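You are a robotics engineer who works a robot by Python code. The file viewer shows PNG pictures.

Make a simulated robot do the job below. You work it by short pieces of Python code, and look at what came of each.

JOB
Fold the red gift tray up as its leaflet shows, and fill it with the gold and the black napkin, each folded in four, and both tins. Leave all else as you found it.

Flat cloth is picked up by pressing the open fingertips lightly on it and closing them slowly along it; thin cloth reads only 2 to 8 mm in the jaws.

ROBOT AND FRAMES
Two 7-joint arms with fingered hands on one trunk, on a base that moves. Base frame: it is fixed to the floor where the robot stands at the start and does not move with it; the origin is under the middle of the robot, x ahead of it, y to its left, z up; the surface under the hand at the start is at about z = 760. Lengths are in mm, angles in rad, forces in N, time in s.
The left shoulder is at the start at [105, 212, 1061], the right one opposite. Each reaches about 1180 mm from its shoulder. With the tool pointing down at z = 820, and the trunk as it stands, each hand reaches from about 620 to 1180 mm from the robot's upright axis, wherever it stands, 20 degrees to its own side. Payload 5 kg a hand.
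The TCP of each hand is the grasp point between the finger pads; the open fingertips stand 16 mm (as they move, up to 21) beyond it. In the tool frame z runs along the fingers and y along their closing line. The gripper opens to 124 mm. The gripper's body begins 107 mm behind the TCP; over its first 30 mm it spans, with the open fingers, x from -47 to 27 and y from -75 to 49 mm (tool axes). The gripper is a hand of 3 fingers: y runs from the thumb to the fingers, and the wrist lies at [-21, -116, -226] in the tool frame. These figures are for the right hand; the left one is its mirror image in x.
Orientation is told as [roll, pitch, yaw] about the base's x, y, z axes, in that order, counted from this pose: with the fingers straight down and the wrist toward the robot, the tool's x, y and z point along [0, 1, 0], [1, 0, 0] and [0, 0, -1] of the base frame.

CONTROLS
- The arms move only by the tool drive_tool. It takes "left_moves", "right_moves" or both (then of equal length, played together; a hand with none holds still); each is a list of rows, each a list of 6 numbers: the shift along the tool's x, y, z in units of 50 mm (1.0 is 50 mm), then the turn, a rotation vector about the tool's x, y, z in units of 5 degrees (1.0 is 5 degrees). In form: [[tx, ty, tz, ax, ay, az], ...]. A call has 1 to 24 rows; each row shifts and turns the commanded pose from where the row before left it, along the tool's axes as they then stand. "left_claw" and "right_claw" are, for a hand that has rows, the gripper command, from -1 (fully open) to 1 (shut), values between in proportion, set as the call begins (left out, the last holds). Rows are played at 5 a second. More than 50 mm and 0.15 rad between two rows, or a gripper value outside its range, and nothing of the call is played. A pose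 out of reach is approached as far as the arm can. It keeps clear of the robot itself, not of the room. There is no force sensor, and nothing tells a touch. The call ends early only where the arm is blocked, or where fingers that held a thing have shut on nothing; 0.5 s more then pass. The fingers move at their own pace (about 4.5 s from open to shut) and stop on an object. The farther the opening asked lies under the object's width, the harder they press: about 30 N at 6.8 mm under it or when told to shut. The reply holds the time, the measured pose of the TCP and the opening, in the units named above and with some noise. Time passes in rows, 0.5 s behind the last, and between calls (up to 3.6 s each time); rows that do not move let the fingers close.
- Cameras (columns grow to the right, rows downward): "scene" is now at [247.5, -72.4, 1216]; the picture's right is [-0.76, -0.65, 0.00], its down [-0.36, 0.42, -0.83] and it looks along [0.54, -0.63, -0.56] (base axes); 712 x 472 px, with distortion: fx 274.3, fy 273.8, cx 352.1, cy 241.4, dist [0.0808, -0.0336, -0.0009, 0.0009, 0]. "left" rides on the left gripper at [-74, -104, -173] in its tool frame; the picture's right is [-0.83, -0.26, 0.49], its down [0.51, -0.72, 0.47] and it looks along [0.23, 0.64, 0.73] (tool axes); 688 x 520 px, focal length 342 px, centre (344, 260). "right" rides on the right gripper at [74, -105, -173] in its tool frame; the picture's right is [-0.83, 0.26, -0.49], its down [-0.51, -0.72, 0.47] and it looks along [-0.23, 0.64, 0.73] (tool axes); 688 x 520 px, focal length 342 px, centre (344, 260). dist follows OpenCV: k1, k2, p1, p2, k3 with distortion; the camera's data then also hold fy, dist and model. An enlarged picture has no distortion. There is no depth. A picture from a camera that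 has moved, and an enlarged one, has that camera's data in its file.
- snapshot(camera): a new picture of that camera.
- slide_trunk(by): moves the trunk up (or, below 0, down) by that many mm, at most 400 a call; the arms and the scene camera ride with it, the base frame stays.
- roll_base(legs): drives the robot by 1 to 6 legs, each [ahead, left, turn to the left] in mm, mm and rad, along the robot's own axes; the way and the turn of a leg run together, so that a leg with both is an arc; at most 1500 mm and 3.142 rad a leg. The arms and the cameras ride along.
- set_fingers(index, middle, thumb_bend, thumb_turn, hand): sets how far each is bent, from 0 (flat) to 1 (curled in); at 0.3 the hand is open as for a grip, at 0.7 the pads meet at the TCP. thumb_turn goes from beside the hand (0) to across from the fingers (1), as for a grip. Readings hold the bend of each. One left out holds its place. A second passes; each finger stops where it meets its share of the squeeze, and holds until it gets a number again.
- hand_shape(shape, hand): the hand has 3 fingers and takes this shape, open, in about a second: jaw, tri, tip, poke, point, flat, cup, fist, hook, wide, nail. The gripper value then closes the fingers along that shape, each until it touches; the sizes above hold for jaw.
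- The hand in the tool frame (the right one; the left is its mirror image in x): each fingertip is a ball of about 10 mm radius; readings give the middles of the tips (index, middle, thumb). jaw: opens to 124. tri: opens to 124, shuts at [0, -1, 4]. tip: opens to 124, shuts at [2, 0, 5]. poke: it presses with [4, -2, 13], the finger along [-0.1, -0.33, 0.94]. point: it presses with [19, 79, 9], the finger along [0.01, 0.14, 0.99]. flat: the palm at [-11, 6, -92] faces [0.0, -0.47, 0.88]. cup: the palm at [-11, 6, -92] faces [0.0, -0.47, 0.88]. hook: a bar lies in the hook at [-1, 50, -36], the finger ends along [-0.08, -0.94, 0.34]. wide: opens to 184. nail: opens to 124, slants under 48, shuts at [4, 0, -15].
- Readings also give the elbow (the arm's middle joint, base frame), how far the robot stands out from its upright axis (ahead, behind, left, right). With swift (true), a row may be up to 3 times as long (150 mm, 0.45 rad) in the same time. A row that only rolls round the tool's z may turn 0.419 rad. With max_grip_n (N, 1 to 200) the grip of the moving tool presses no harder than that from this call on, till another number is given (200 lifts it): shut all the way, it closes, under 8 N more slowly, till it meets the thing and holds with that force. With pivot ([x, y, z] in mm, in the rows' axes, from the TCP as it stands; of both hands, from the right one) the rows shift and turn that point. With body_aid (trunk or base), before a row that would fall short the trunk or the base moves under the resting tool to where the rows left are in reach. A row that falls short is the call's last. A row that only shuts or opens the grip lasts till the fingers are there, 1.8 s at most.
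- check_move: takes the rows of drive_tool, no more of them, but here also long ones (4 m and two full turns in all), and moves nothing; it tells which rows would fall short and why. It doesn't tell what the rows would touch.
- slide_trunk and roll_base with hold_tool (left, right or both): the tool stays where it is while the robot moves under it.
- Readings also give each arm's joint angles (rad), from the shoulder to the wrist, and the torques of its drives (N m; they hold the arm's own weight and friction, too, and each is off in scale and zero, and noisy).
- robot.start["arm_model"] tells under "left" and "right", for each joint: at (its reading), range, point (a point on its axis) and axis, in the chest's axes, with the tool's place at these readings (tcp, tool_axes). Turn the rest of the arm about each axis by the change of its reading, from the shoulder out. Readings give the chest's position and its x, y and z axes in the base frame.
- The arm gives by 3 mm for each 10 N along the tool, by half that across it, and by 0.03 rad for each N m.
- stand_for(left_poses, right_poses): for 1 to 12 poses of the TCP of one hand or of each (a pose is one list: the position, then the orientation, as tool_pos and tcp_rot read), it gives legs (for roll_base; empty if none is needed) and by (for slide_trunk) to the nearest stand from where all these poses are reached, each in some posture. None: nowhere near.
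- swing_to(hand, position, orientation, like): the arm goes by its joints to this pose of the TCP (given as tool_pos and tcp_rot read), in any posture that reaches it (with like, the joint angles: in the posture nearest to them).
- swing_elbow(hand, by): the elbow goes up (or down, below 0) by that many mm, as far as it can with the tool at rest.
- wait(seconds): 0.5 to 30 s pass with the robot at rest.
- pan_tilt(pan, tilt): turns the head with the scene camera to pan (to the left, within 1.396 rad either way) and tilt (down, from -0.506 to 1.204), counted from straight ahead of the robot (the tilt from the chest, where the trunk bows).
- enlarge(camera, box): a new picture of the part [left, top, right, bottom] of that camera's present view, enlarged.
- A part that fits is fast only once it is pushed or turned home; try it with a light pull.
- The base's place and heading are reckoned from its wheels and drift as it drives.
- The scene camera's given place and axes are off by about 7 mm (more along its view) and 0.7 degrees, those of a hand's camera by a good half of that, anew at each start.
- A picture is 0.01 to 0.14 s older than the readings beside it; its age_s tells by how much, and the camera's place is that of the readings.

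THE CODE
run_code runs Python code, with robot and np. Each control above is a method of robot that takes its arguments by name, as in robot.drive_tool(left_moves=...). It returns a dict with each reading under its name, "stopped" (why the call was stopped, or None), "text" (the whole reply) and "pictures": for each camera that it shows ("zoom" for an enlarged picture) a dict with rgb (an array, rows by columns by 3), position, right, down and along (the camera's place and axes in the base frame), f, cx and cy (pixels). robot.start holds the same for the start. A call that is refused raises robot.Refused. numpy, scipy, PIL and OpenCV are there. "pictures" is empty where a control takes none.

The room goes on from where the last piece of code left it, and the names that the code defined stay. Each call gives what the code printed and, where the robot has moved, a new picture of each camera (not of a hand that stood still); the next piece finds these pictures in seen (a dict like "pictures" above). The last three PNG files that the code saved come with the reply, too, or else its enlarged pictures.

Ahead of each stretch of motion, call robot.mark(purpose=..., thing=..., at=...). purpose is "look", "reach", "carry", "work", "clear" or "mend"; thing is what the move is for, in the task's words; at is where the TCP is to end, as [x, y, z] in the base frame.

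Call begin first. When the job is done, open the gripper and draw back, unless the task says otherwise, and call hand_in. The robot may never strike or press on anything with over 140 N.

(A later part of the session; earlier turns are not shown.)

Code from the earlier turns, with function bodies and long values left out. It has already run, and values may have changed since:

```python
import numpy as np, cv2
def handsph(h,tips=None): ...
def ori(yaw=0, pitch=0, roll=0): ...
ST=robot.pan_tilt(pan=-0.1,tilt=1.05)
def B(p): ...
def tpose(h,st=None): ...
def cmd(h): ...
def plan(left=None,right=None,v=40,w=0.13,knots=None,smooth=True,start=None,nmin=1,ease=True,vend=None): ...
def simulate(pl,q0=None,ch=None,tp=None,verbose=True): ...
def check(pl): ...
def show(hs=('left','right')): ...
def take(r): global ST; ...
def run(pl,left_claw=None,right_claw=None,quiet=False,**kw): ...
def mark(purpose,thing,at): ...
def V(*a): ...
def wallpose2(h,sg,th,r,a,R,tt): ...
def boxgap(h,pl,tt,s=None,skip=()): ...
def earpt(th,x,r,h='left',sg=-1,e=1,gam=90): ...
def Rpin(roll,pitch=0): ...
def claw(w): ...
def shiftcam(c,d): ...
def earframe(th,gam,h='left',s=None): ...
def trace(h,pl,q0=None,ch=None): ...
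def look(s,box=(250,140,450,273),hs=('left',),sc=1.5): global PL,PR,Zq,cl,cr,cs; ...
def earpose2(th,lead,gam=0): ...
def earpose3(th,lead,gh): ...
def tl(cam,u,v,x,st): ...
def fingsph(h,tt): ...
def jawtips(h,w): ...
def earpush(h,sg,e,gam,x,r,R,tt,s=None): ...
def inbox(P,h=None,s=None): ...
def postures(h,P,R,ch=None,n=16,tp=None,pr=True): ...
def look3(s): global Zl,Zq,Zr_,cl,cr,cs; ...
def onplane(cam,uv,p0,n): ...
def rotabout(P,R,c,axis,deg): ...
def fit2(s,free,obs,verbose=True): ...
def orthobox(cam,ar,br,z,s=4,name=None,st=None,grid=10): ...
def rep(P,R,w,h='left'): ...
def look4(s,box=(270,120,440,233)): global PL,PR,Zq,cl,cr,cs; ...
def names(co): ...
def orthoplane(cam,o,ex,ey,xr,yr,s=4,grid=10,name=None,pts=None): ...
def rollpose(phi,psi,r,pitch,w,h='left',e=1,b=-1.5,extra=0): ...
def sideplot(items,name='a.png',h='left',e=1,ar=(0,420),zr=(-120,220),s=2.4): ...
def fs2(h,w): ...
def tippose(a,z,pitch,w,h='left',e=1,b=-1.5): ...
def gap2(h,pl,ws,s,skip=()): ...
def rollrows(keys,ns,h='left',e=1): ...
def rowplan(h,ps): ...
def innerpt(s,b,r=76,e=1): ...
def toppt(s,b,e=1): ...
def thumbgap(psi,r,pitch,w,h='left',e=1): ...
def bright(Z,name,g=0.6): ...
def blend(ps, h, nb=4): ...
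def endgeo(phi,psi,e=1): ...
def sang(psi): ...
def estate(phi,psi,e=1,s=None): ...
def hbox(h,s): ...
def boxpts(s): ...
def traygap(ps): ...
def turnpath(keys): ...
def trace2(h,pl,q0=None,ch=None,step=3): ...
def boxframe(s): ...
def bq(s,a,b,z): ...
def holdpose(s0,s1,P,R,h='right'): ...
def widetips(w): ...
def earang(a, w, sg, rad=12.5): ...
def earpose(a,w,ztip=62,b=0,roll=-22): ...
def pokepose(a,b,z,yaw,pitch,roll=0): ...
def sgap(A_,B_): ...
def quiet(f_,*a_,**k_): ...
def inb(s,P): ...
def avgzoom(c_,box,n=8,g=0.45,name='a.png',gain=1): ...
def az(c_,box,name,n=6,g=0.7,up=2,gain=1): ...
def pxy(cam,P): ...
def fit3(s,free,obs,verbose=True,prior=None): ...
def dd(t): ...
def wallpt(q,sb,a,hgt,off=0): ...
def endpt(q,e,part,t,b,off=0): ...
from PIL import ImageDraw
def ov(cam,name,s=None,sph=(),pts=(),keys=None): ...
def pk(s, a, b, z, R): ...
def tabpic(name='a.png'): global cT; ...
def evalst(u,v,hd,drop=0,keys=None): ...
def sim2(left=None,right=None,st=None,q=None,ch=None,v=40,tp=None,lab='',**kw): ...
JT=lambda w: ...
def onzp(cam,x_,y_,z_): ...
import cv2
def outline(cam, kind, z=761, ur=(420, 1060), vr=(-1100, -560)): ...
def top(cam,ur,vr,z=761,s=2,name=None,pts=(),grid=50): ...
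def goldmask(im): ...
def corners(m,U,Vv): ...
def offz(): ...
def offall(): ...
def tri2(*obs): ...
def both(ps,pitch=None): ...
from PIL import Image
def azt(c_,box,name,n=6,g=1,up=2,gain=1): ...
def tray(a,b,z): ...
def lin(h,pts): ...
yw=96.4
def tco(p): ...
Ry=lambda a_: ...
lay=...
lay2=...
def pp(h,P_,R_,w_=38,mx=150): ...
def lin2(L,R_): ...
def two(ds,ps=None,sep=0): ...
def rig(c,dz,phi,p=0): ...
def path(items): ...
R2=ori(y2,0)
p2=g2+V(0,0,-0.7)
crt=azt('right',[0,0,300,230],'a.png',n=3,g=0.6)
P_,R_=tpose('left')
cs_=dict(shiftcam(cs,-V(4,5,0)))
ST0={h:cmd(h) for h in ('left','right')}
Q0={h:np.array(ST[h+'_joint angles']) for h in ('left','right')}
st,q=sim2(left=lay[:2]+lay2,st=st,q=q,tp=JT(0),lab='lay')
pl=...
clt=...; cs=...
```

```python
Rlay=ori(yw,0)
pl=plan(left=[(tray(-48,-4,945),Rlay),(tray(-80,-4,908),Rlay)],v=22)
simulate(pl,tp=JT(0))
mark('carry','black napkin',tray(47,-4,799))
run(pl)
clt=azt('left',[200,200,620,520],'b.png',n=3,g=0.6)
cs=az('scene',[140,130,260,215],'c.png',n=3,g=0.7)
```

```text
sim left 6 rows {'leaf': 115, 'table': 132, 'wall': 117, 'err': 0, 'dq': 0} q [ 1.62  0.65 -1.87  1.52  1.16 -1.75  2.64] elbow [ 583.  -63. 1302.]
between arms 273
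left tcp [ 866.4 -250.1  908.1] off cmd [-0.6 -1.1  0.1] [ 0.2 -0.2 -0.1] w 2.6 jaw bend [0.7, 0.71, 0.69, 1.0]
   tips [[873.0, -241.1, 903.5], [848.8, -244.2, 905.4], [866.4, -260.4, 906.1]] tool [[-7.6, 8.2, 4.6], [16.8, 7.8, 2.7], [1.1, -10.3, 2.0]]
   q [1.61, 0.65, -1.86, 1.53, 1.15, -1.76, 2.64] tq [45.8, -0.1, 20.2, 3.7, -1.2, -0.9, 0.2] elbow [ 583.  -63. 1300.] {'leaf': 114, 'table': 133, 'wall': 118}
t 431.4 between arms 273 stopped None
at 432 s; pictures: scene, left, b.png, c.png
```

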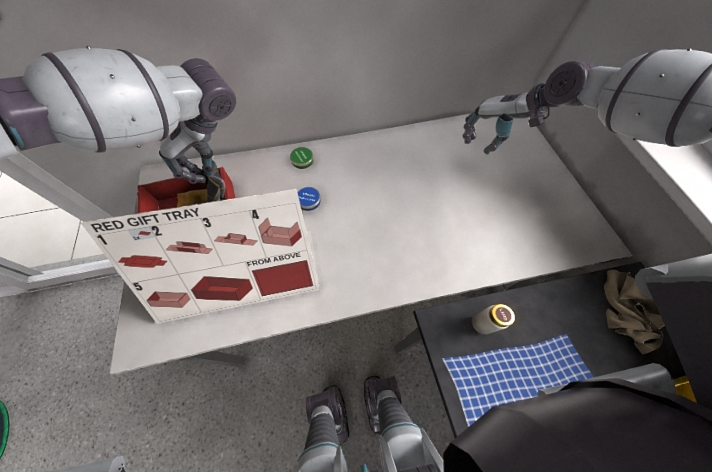

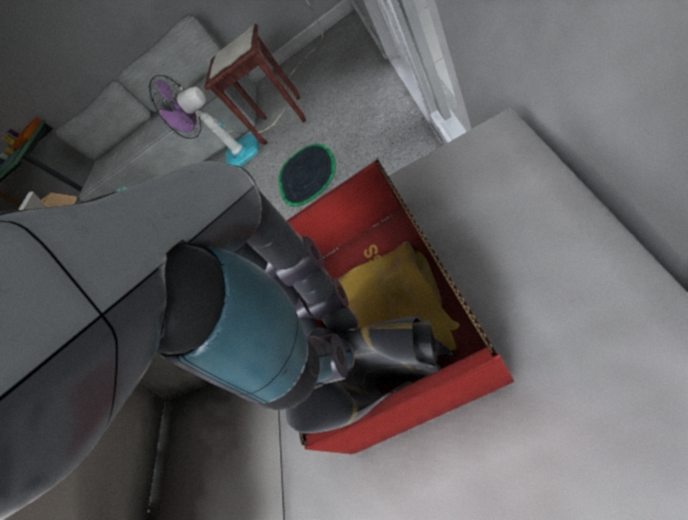

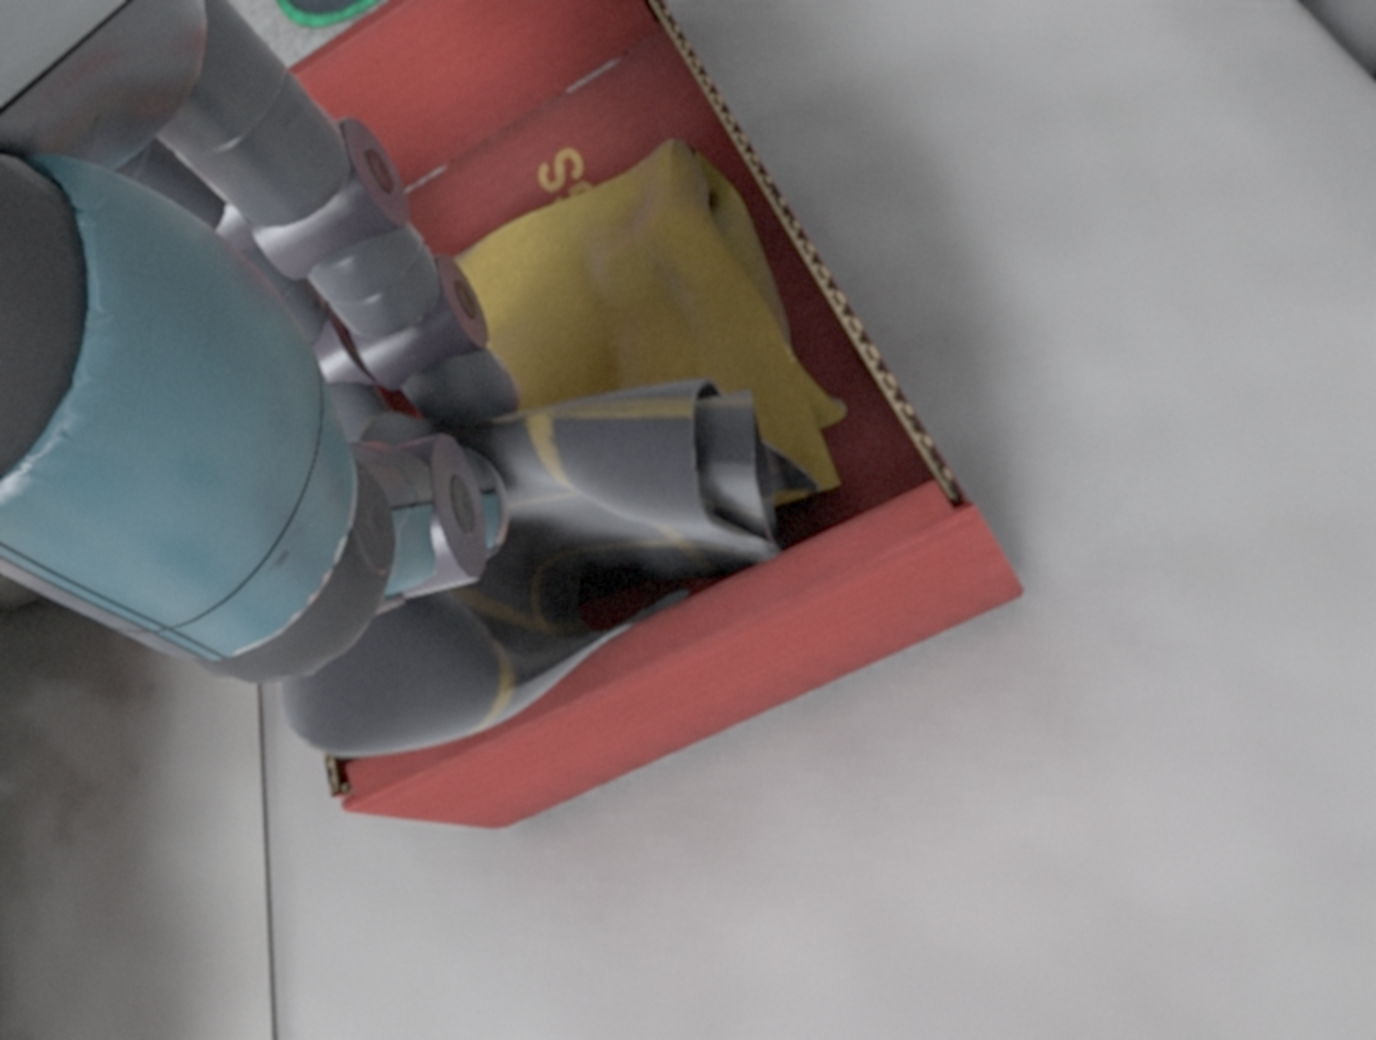

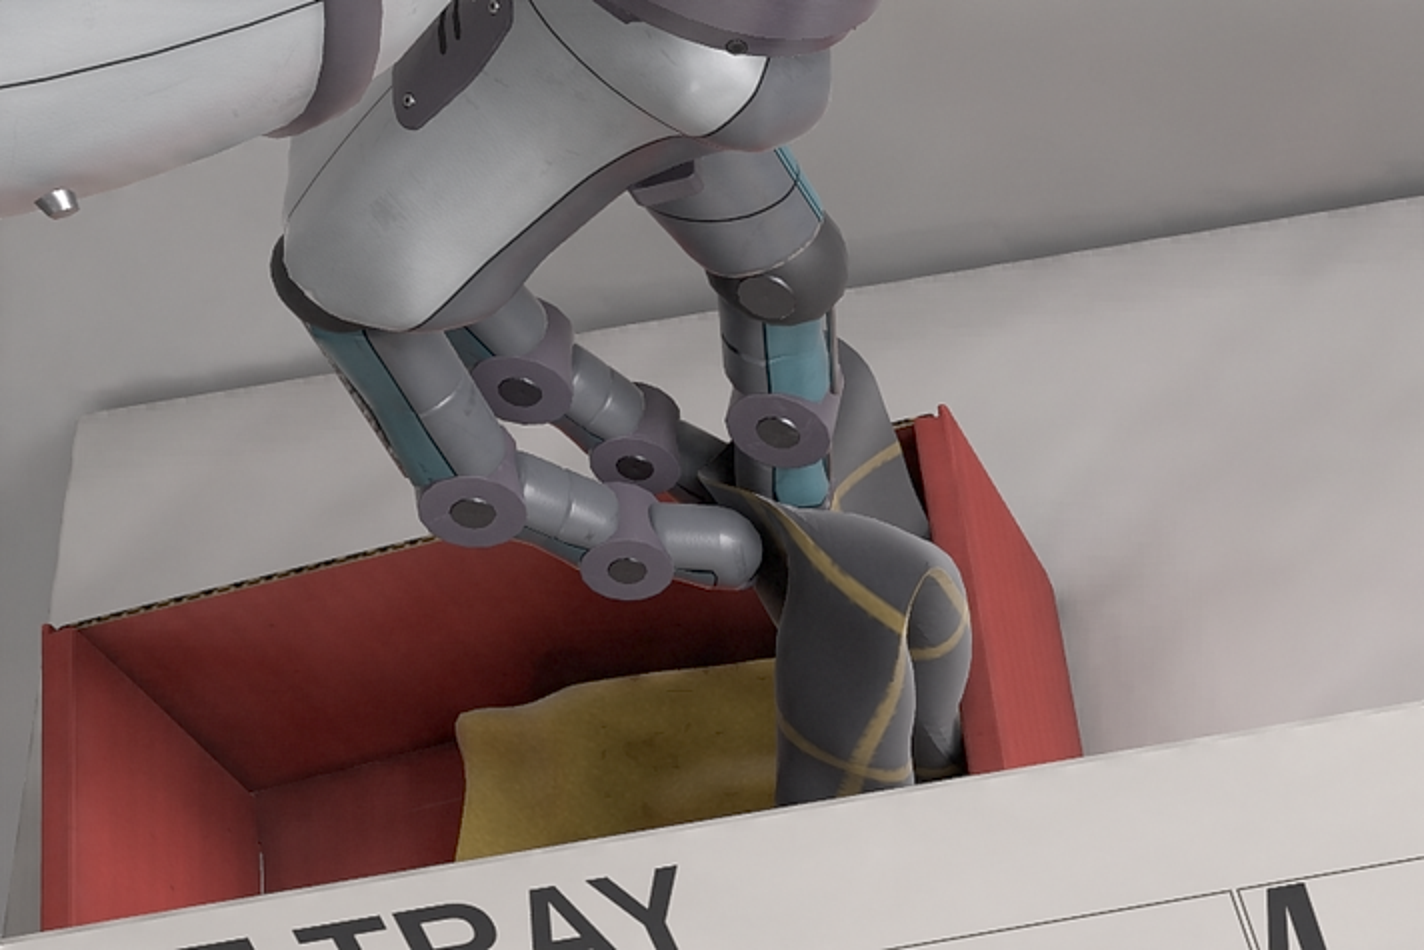

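```python
lay3=[(tray(-72,-4,891),Rlay),(tray(-33,-4,881),Rlay),(tray(4,-4,860),ori(yw,-1)),(tray(32,-4,829),ori(yw,-2)),(tray(45,-4,799),ori(yw,-2))]
pl=plan(left=lay3,v=18)
simulate(pl,tp=JT(0))
run(pl)
clt=azt('left',[150,150,640,520],'b.png',n=3,g=0.55)
cs=az('scene',[130,135,260,215],'c.png',n=3,g=0.7)
```

```text
sim left 12 rows {'leaf': 34, 'table': 23, 'wall': 117, 'err': 0, 'dq': 0} q [ 1.49  0.77 -1.92  1.41  1.05 -1.51  2.53] elbow [ 538.  -14. 1262.]
between arms 273
left tcp [ 851.5 -124.5  799.3] off cmd [-1.5  0.2  0.3] [ 0.  -0.1  0.2] w 2.6 jaw bend [0.7, 0.71, 0.69, 1.0]
   tips [[858.1, -115.6, 794.4], [833.9, -118.8, 796.3], [851.6, -134.9, 797.7]] tool [[-7.6, 8.2, 4.6], [16.8, 7.8, 2.7], [1.1, -10.3, 2.0]]
   q [1.48, 0.78, -1.91, 1.42, 1.05, -1.51, 2.53] tq [42.3, 2.4, 18.2, 4.1, -1.3, -0.6, 0.2] elbow [ 536.  -14. 1261.] {'leaf': 33, 'table': 23, 'wall': 133}
t 434.8 between arms 273 stopped None
at 435 s; pictures: scene, left, b.png, c.png
```

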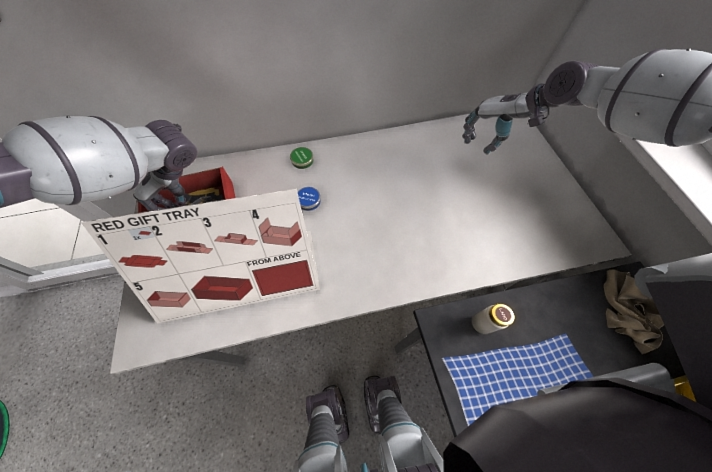

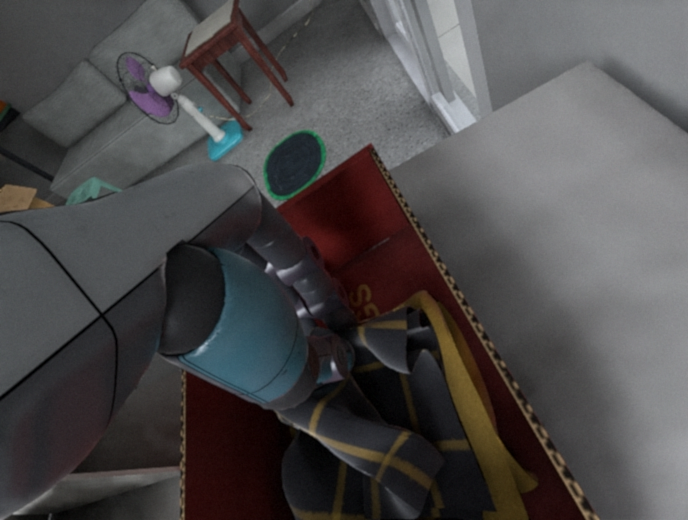

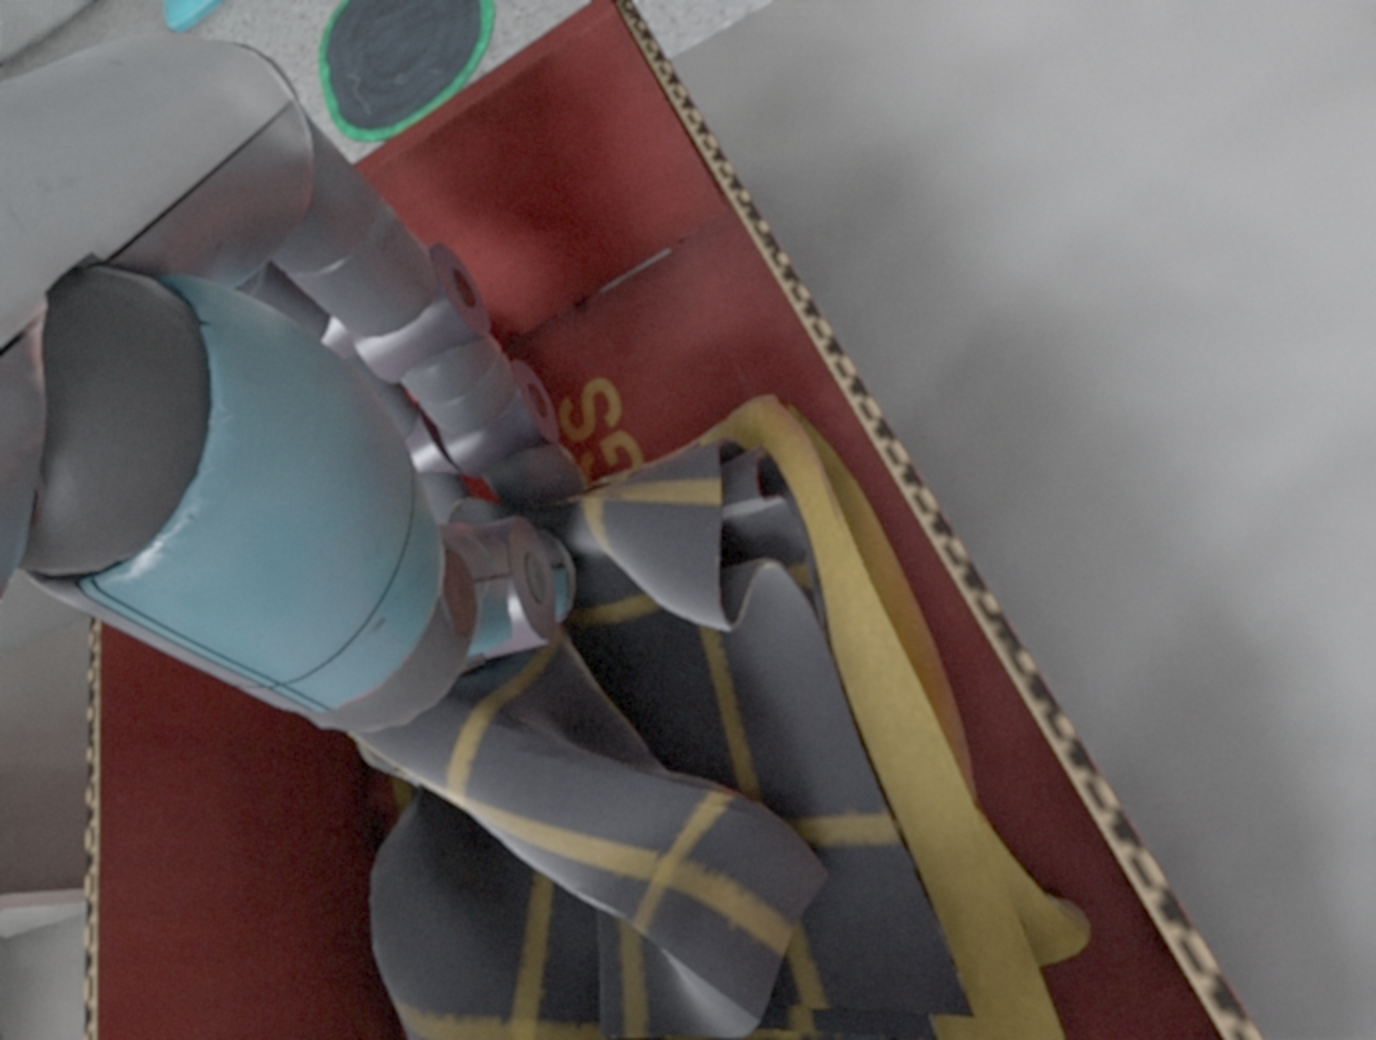

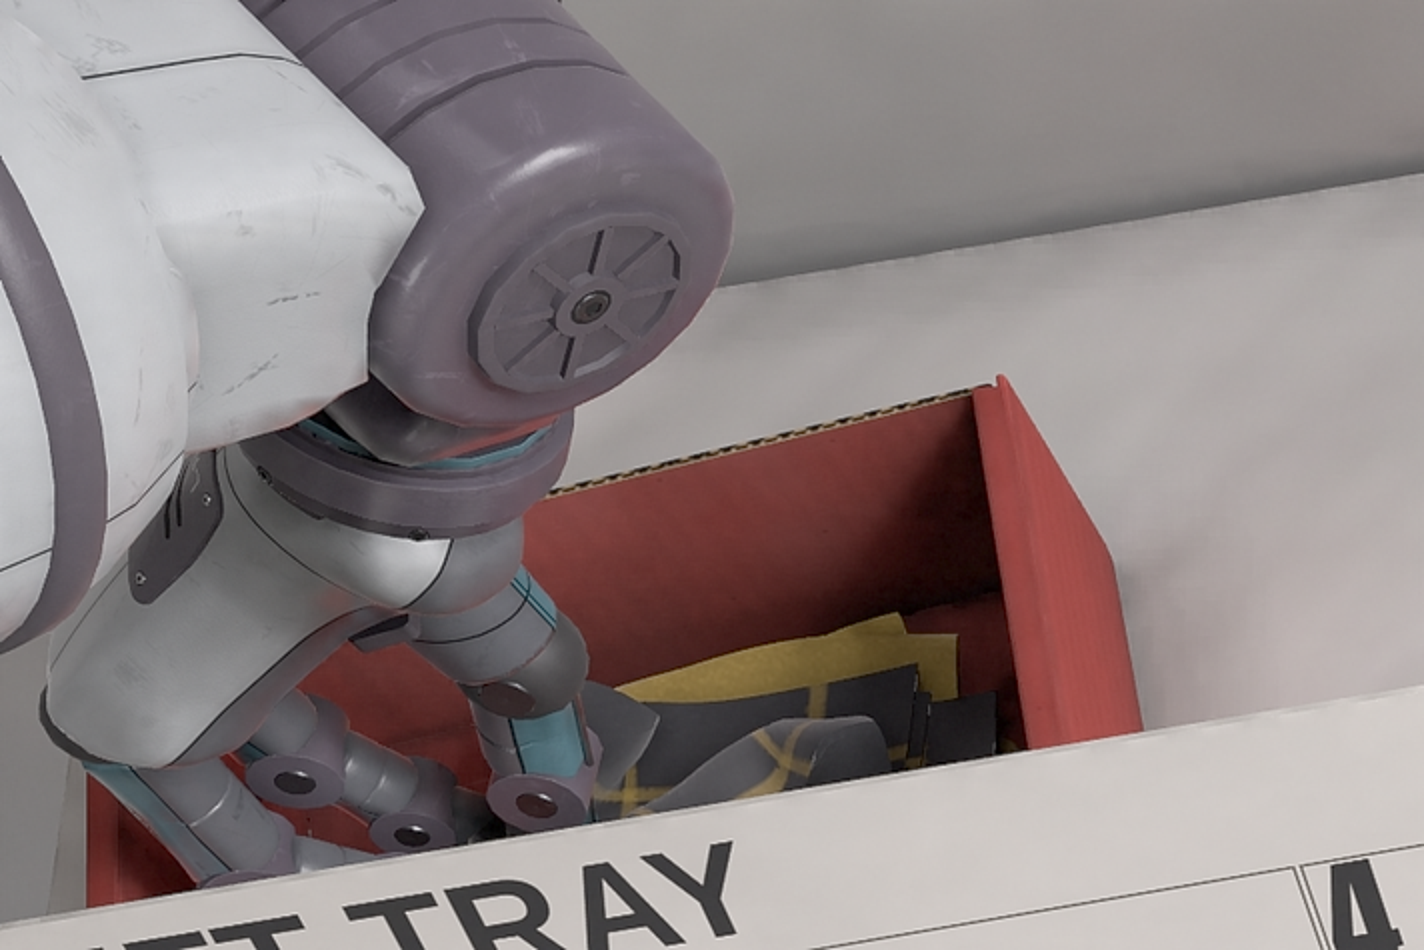

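```python
Re_=ori(yw,-2)
mark('clear','black napkin',tray(10,-4,900))
pts=[(tray(47,-4,798),Re_),(tray(48,-4,798),Re_),(tray(49,-4,799),ori(yw,-1)),(tray(49,-4,803),ori(yw,-1)),(tray(49,-4,813),Rlay),(tray(48,-4,831),Rlay),(tray(44,-4,856),Rlay),(tray(34,-4,881),Rlay),(tray(18,-4,898),Rlay),(tray(4,-4,904),Rlay)]
pl=lin('left',pts);simulate(pl,tp=JT(24))
run(pl,left_claw=claw(24),max_grip_n=20)
clt=azt('left',[250,220,620,520],'b.png',n=4,g=0.55)
cs=az('scene',[130,140,250,215],'c.png',n=4,g=0.7)
```

```text
sim left 10 rows {'leaf': 32, 'table': 21, 'wall': 126, 'err': 0, 'dq': 0} q [ 1.61  0.78 -1.88  1.55  1.1  -1.7   2.55] elbow [ 546.  -13. 1307.]
between arms 273
left tcp [ 856.6 -165.   904.1] off cmd [-1.   0.4  0.1] [-0.   0.1  0.2] w 25.6 jaw bend [0.62, 0.62, 0.62, 1.0]
   tips [[861.5, -142.4, 900.0], [839.2, -145.2, 898.5], [859.7, -187.1, 901.1]] tool [[-7.5, 21.9, 4.1], [14.9, 21.7, 5.6], [-0.6, -22.3, 3.0]]
   q [1.62, 0.78, -1.89, 1.55, 1.11, -1.7, 2.56] tq [43.1, -0.2, 19.6, 3.7, -1.4, -0.7, 0.1] elbow [ 547.  -12. 1309.] {'leaf': 110, 'table': 127, 'wall': 127}
t 437.9 between arms 273 stopped None
at 438 s; pictures: scene, left, b.png, c.png
```

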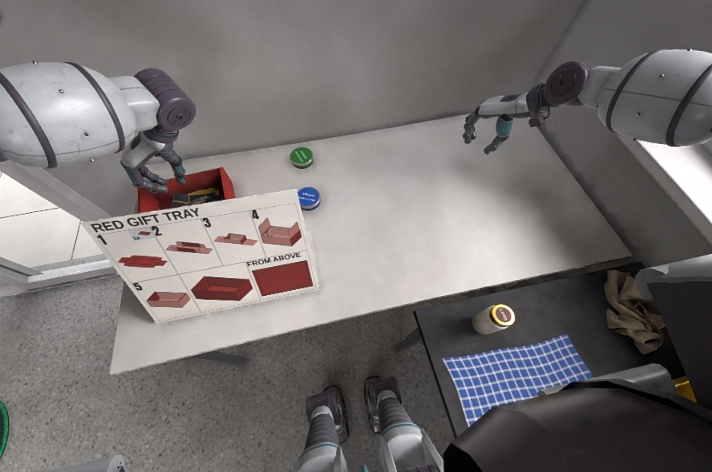

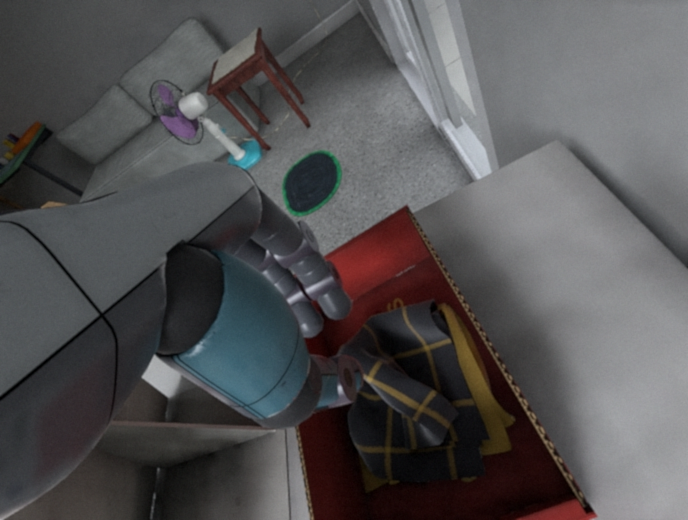

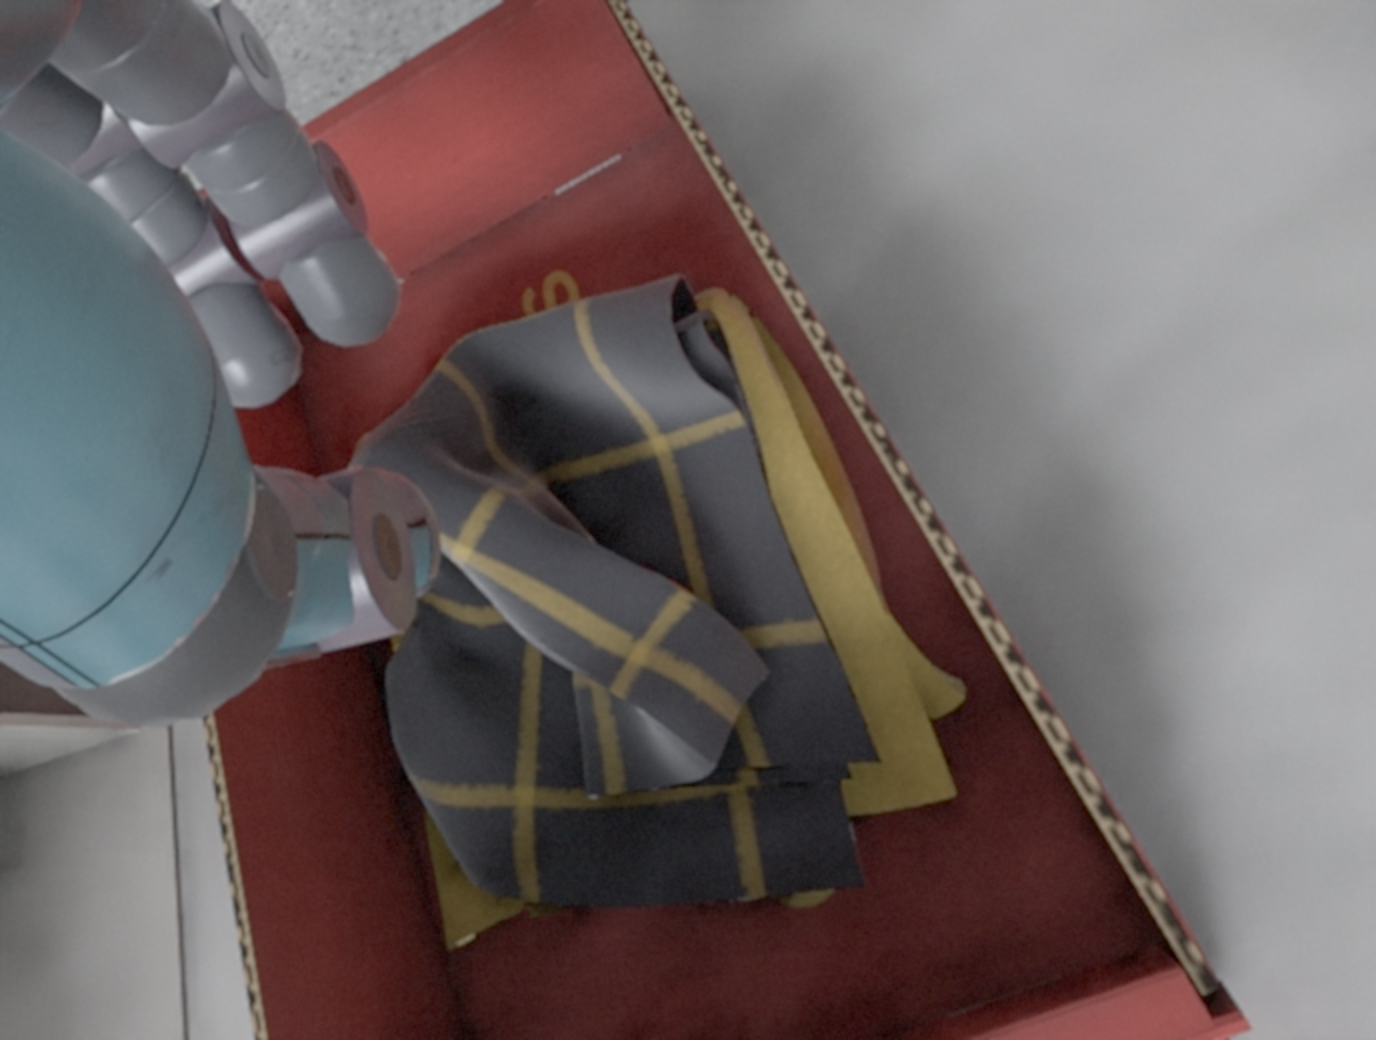

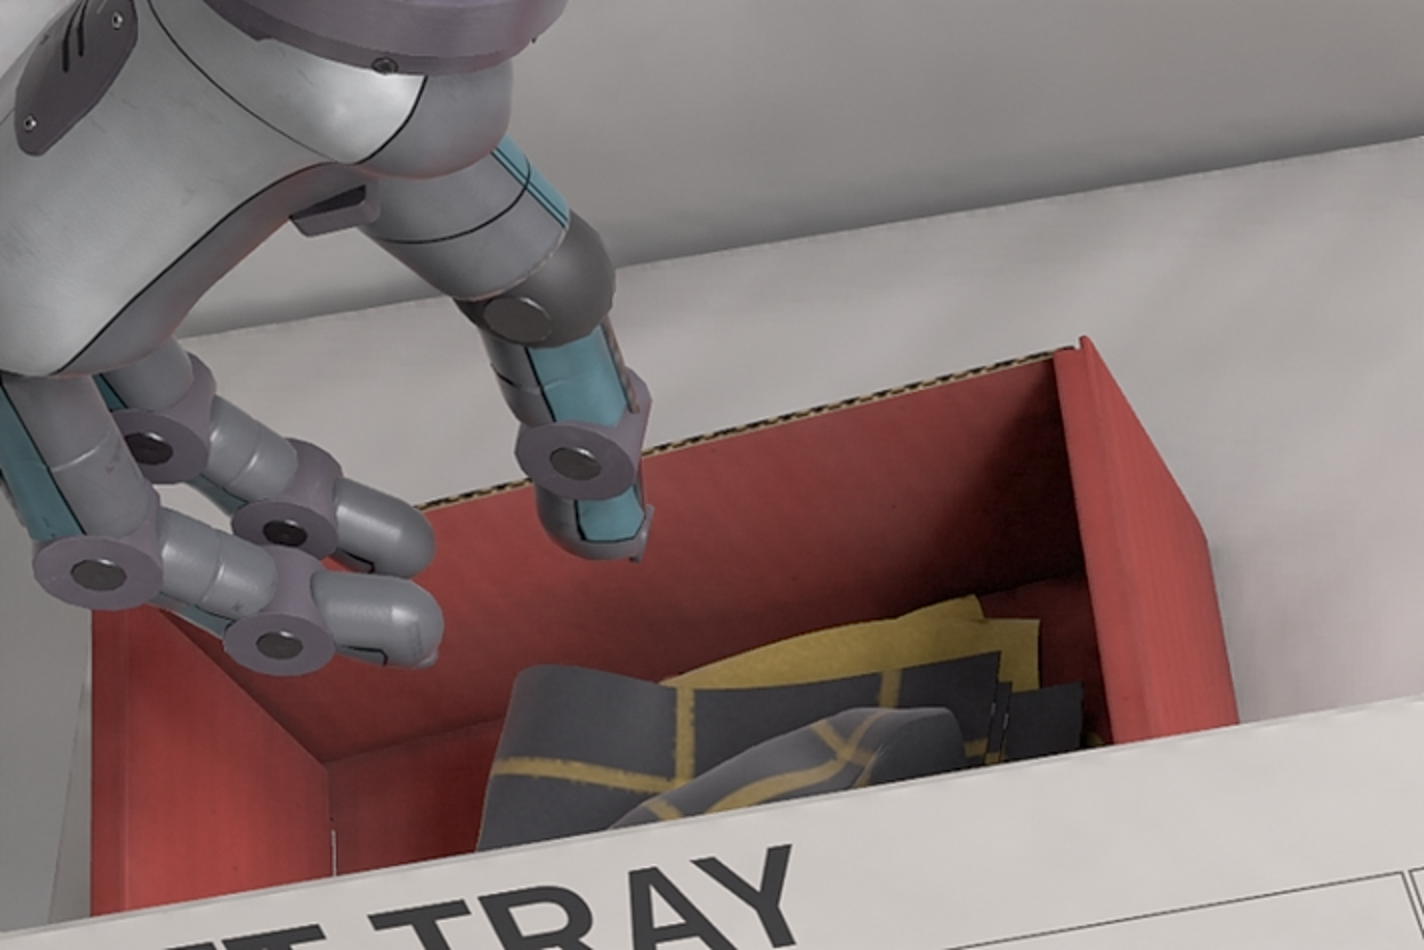

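```python
# align the scene view to this hand's frame on the tray's rim corners and the gold corner
def tric(a,b,d):
    c=dict(shiftcam(cs,-d));c['up']=cs['up'];return tri2((c,a),(clt,b))
from scipy.optimize import least_squares
ref=[((1039,620),(955,797),766),((1056,356),(1168,948),840)]
def res(d):
    c=dict(shiftcam(cs,-V(d[0],d[1],0)));c['up']=cs['up']
    return np.concatenate([(onzp(c,*a,z_)-onzp(clt,*b,z_))[:2] for a,b,z_ in ref])
d_=least_squares(res,[0,0]).x;print(d_,res(d_).round(1));d_=V(d_[0],d_[1],0)
for nm,a,b in [('top hem corner',(1000,652),(878,760)),('under hem corner',(1082,684),(862,884)),('flap cross',(853,757),(642,654)),('flap far edge -100',(815,727),(688,598)),('flap -50',(650,803),(497,492)),('fold top far',(530,667),(682,277)),('x50',(685,781),(657,440)),('edge50',(686,690),(742,419)),('edge100',(889,668),(824,631))]:
    p,e=tric(a,b,d_);print(nm,tco(p).round(),e)
for nm,b,z_ in [('flap tip',(768,673),800),('flap tip2',(712,772),785),('crease corner top',(590,796),775),('crease corner under',(500,896),770),('under bulge',(385,690),780),('fold near',(358,445),785)]: print(nm,tco(onzp(clt,*b,z_)).round())
def ttop(cam,z_,name,s=5):
    A_,B_=np.meshgrid(np.arange(120,-120,-1/s),np.arange(85,-85,-1/s))
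    y_=np.radians(6.4);P=V(862,-169,z_)+A_[...,None]*V(-np.sin(y_),np.cos(y_),0)+B_[...,None]*V(np.cos(y_),np.sin(y_),0)
    pr=pxy(cam,P.reshape(-1,3)).astype(np.float32).reshape(*A_.shape,2)
    I=Image.fromarray(cv2.remap(cam['img'],pr[...,0],pr[...,1],cv2.INTER_LINEAR));D=ImageDraw.Draw(I)
    for a in range(-100,101,20): D.line([((120-a)*s,0),((120-a)*s,I.height)],fill=(0,200,255));D.text(((120-a)*s+2,2),str(a),fill=(255,255,0))
    for b in range(-80,81,20): D.line([(0,(85-b)*s),(I.width,(85-b)*s)],fill=(0,200,255));D.text((2,(85-b)*s),str(b),fill=(255,255,0))
    I.save(name)
ttop(clt,772,'t1.png')
```

```text
[0.35803968 1.76931059] [ 3.6  2.6 -3.6 -2.6]
top hem corner [-61.  39. 774.] [0.2, 0.2]
under hem corner [-80.  24. 771.] [0.4, 0.4]
flap cross [-27.   3. 789.] [0.3, 0.3]
flap far edge -100 [-19.  18. 787.] [0.5, 0.5]
flap -50 [ 15. -10. 808.] [0.8, 0.8]
fold top far [ 47.  53. 797.] [1.8, 1.8]
x50 [ 23.  25. 772.] [1.2, 1.2]
edge50 [ 16.  48. 779.] [0.1, 0.1]
edge100 [-34.  41. 775.] [0.6, 0.6]
flap tip [-43.  30. 800.]
flap tip2 [-53.   7. 785.]
crease corner top [-46. -25. 775.]
crease corner under [-57. -56. 770.]
under bulge [ -6. -67. 780.]
fold near [ 58. -53. 785.]
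at 438 s; pictures: t1.png
```

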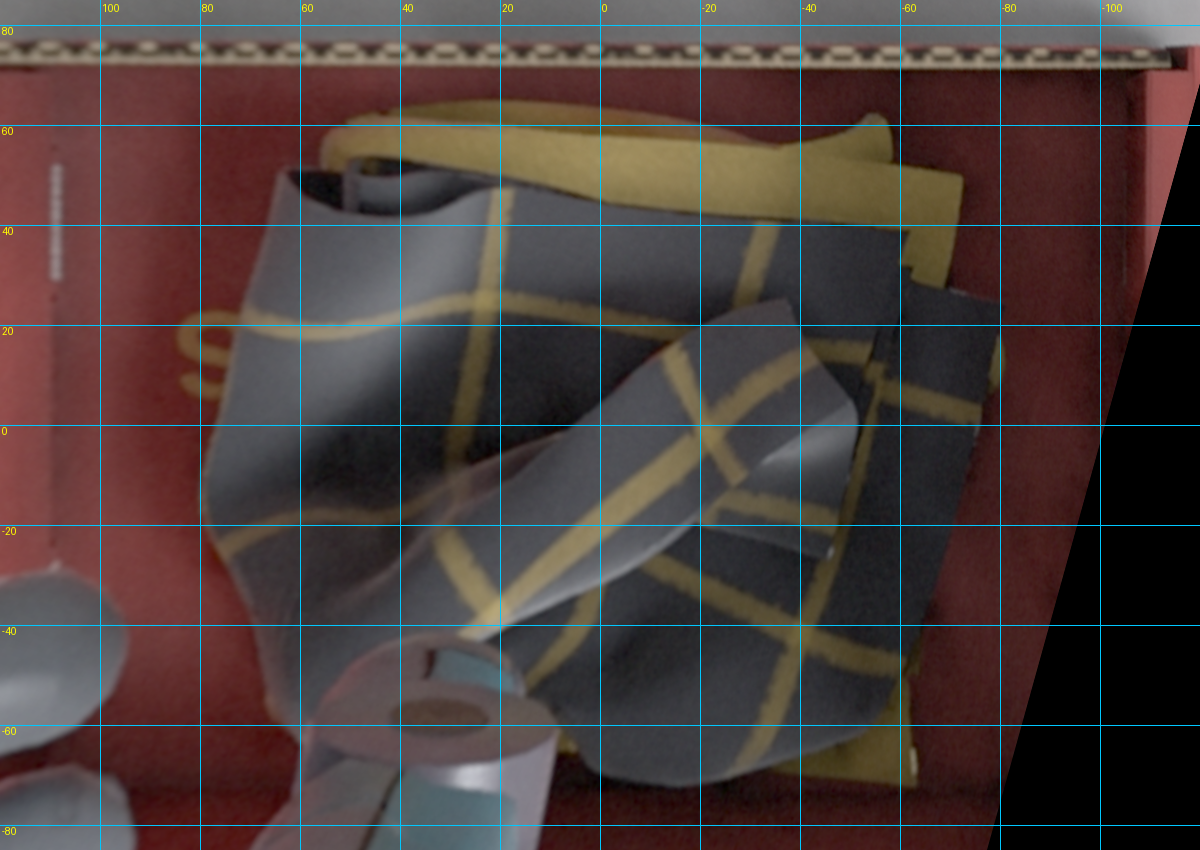

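```python
print(ori(yw,0,10)[:,2], ori(yw,0,0)[:,2])
def trayclear(P_,R_,w_):
    S_=np.vstack(fs2('left',w_)+[handsph('left')[:12]])
    W_=np.array([tco(P_+R_@s_[:3]) for s_ in S_]);r0=S_[:,3]
    out={}
    dz=np.maximum(W_[:,2]-842,0)
    for nm,d in dict(left=113-W_[:,0],right=W_[:,0]+108,far=73-W_[:,1],near=W_[:,1]+77).items():
        dd=np.where(d>0,np.hypot(d,dz),np.where(dz>0,np.hypot(np.maximum(-d-8,0),dz),d))
        out[nm]=round(float((dd-r0).min()))
    return out
sg=1 if ori(yw,0,10)[0,2]<0 else -1
sw=[(tray(-8,34,850),ori(yw,0,0)),(tray(-12,42,790),ori(yw,0,0)),(tray(-12,26,791),ori(yw,0,3*sg)),(tray(-12,3,801),ori(yw,0,8*sg)),(tray(-11,-20,808),ori(yw,0,13*sg)),(tray(-10,-44,806),ori(yw,0,17*sg))]
for p,R_ in sw: print(tco(p).round(),trayclear(p,R_,8),[tco(p+R_@t).round().tolist() for t in jawtips('left',8)])
ST0={h:cmd(h) for h in ('left','right')};Q0={h:np.array(ST[h+'_joint angles']) for h in ('left','right')}
st,q=sim2(left=sw[:2],st=ST0,q=Q0,tp=JT(8),lab='down',v=22)
st,q=sim2(left=sw[2:],st=st,q=q,tp=JT(8),lab='sweep',v=12)
```

```text
[-0.17256599 -0.01935638 -0.98480775] [ 0.  0. -1.]
[ -8.  34. 850.] {'left': 77, 'right': 58, 'far': 20, 'near': 84} [[5.0, 42.0, 845.0], [6.0, 18.0, 845.0], [-22.0, 34.0, 846.0]]
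[-12.  42. 790.] {'left': 69, 'right': 39, 'far': 9, 'near': 90} [[1.0, 50.0, 785.0], [2.0, 26.0, 785.0], [-27.0, 42.0, 786.0]]
[-12.  26. 791.] {'left': 69, 'right': 39, 'far': 23, 'near': 75} [[1.0, 34.0, 786.0], [1.0, 10.0, 787.0], [-26.0, 26.0, 788.0]]
[-12.   3. 801.] {'left': 69, 'right': 39, 'far': 42, 'near': 53} [[1.0, 11.0, 795.0], [1.0, -14.0, 798.0], [-27.0, 3.0, 798.0]]
[-11. -20. 808.] {'left': 68, 'right': 40, 'far': 61, 'near': 30} [[2.0, -13.0, 801.0], [3.0, -37.0, 807.0], [-25.0, -21.0, 805.0]]
[-10. -44. 806.] {'left': 67, 'right': 41, 'far': 79, 'near': 6} [[3.0, -37.0, 799.0], [4.0, -61.0, 806.0], [-24.0, -45.0, 803.0]]
-- down
sim left 8 rows {'leaf': 44, 'table': 14, 'wall': 79, 'err': 0, 'dq': 1} q [ 1.48  0.6  -1.91  1.22  1.08 -1.53  2.5 ] elbow [ 581.  -82. 1243.]
sim right 8 rows {'leaf': 513, 'table': 108, 'wall': 214, 'err': 0, 'dq': 0} q [ 1.35  1.25 -1.6   1.48  1.8  -0.55 -0.51] elbow [  342. -1188.  1293.]
between arms 273
-- sweep
sim left 9 rows {'leaf': 44, 'table': 14, 'wall': 79, 'err': 0, 'dq': 0} q [ 1.49  0.65 -1.91  1.31  1.25 -1.71  2.37] elbow [ 572.  -63. 1252.]
sim right 9 rows {'leaf': 514, 'table': 109, 'wall': 214, 'err': 0, 'dq': 0} q [ 1.35  1.25 -1.6   1.48  1.8  -0.55 -0.51] elbow [  342. -1188.  1293.]
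between arms 273
at 438 s; pictures: none, as the robot has not moved
```

```python
mark('mend','black napkin',tray(-10,-44,806))
pl=plan(left=[(tray(-6,30,855),ori(yw,0,0)),(tray(-11,41,794),ori(yw,0,0))],v=20)
simulate(pl,tp=JT(8))
run(pl,left_claw=claw(12))
clt=azt('left',[150,220,560,520],'b.png',n=3,g=0.55)
cs=az('scene',[150,150,250,215],'c.png',n=3,g=0.7)
```

```text
sim left 8 rows {'leaf': 46, 'table': 18, 'wall': 80, 'err': 0, 'dq': 1} q [ 1.48  0.61 -1.91  1.23  1.08 -1.54  2.5 ] elbow [ 580.  -79. 1246.]
between arms 273
left tcp [ 902.7 -176.1  793.9] off cmd [-1.2 -0.7 -0.1] [0.1 0.1 0.1] w 11.6 jaw bend [0.66, 0.66, 0.66, 1.0]
   tips [[909.4, -159.1, 788.8], [885.9, -161.7, 788.9], [904.4, -193.2, 789.9]] tool [[-8.5, 16.1, 5.1], [15.1, 16.2, 5.1], [0.3, -17.2, 4.0]]
   q [1.48, 0.61, -1.91, 1.23, 1.08, -1.54, 2.5] tq [46.1, 0.2, 17.2, 2.8, -1.4, -0.8, 0.1] elbow [ 581.  -80. 1246.] {'leaf': 47, 'table': 19, 'wall': 80}
t 440.7 between arms 273 stopped None
at 441 s; pictures: scene, left, b.png, c.png
```

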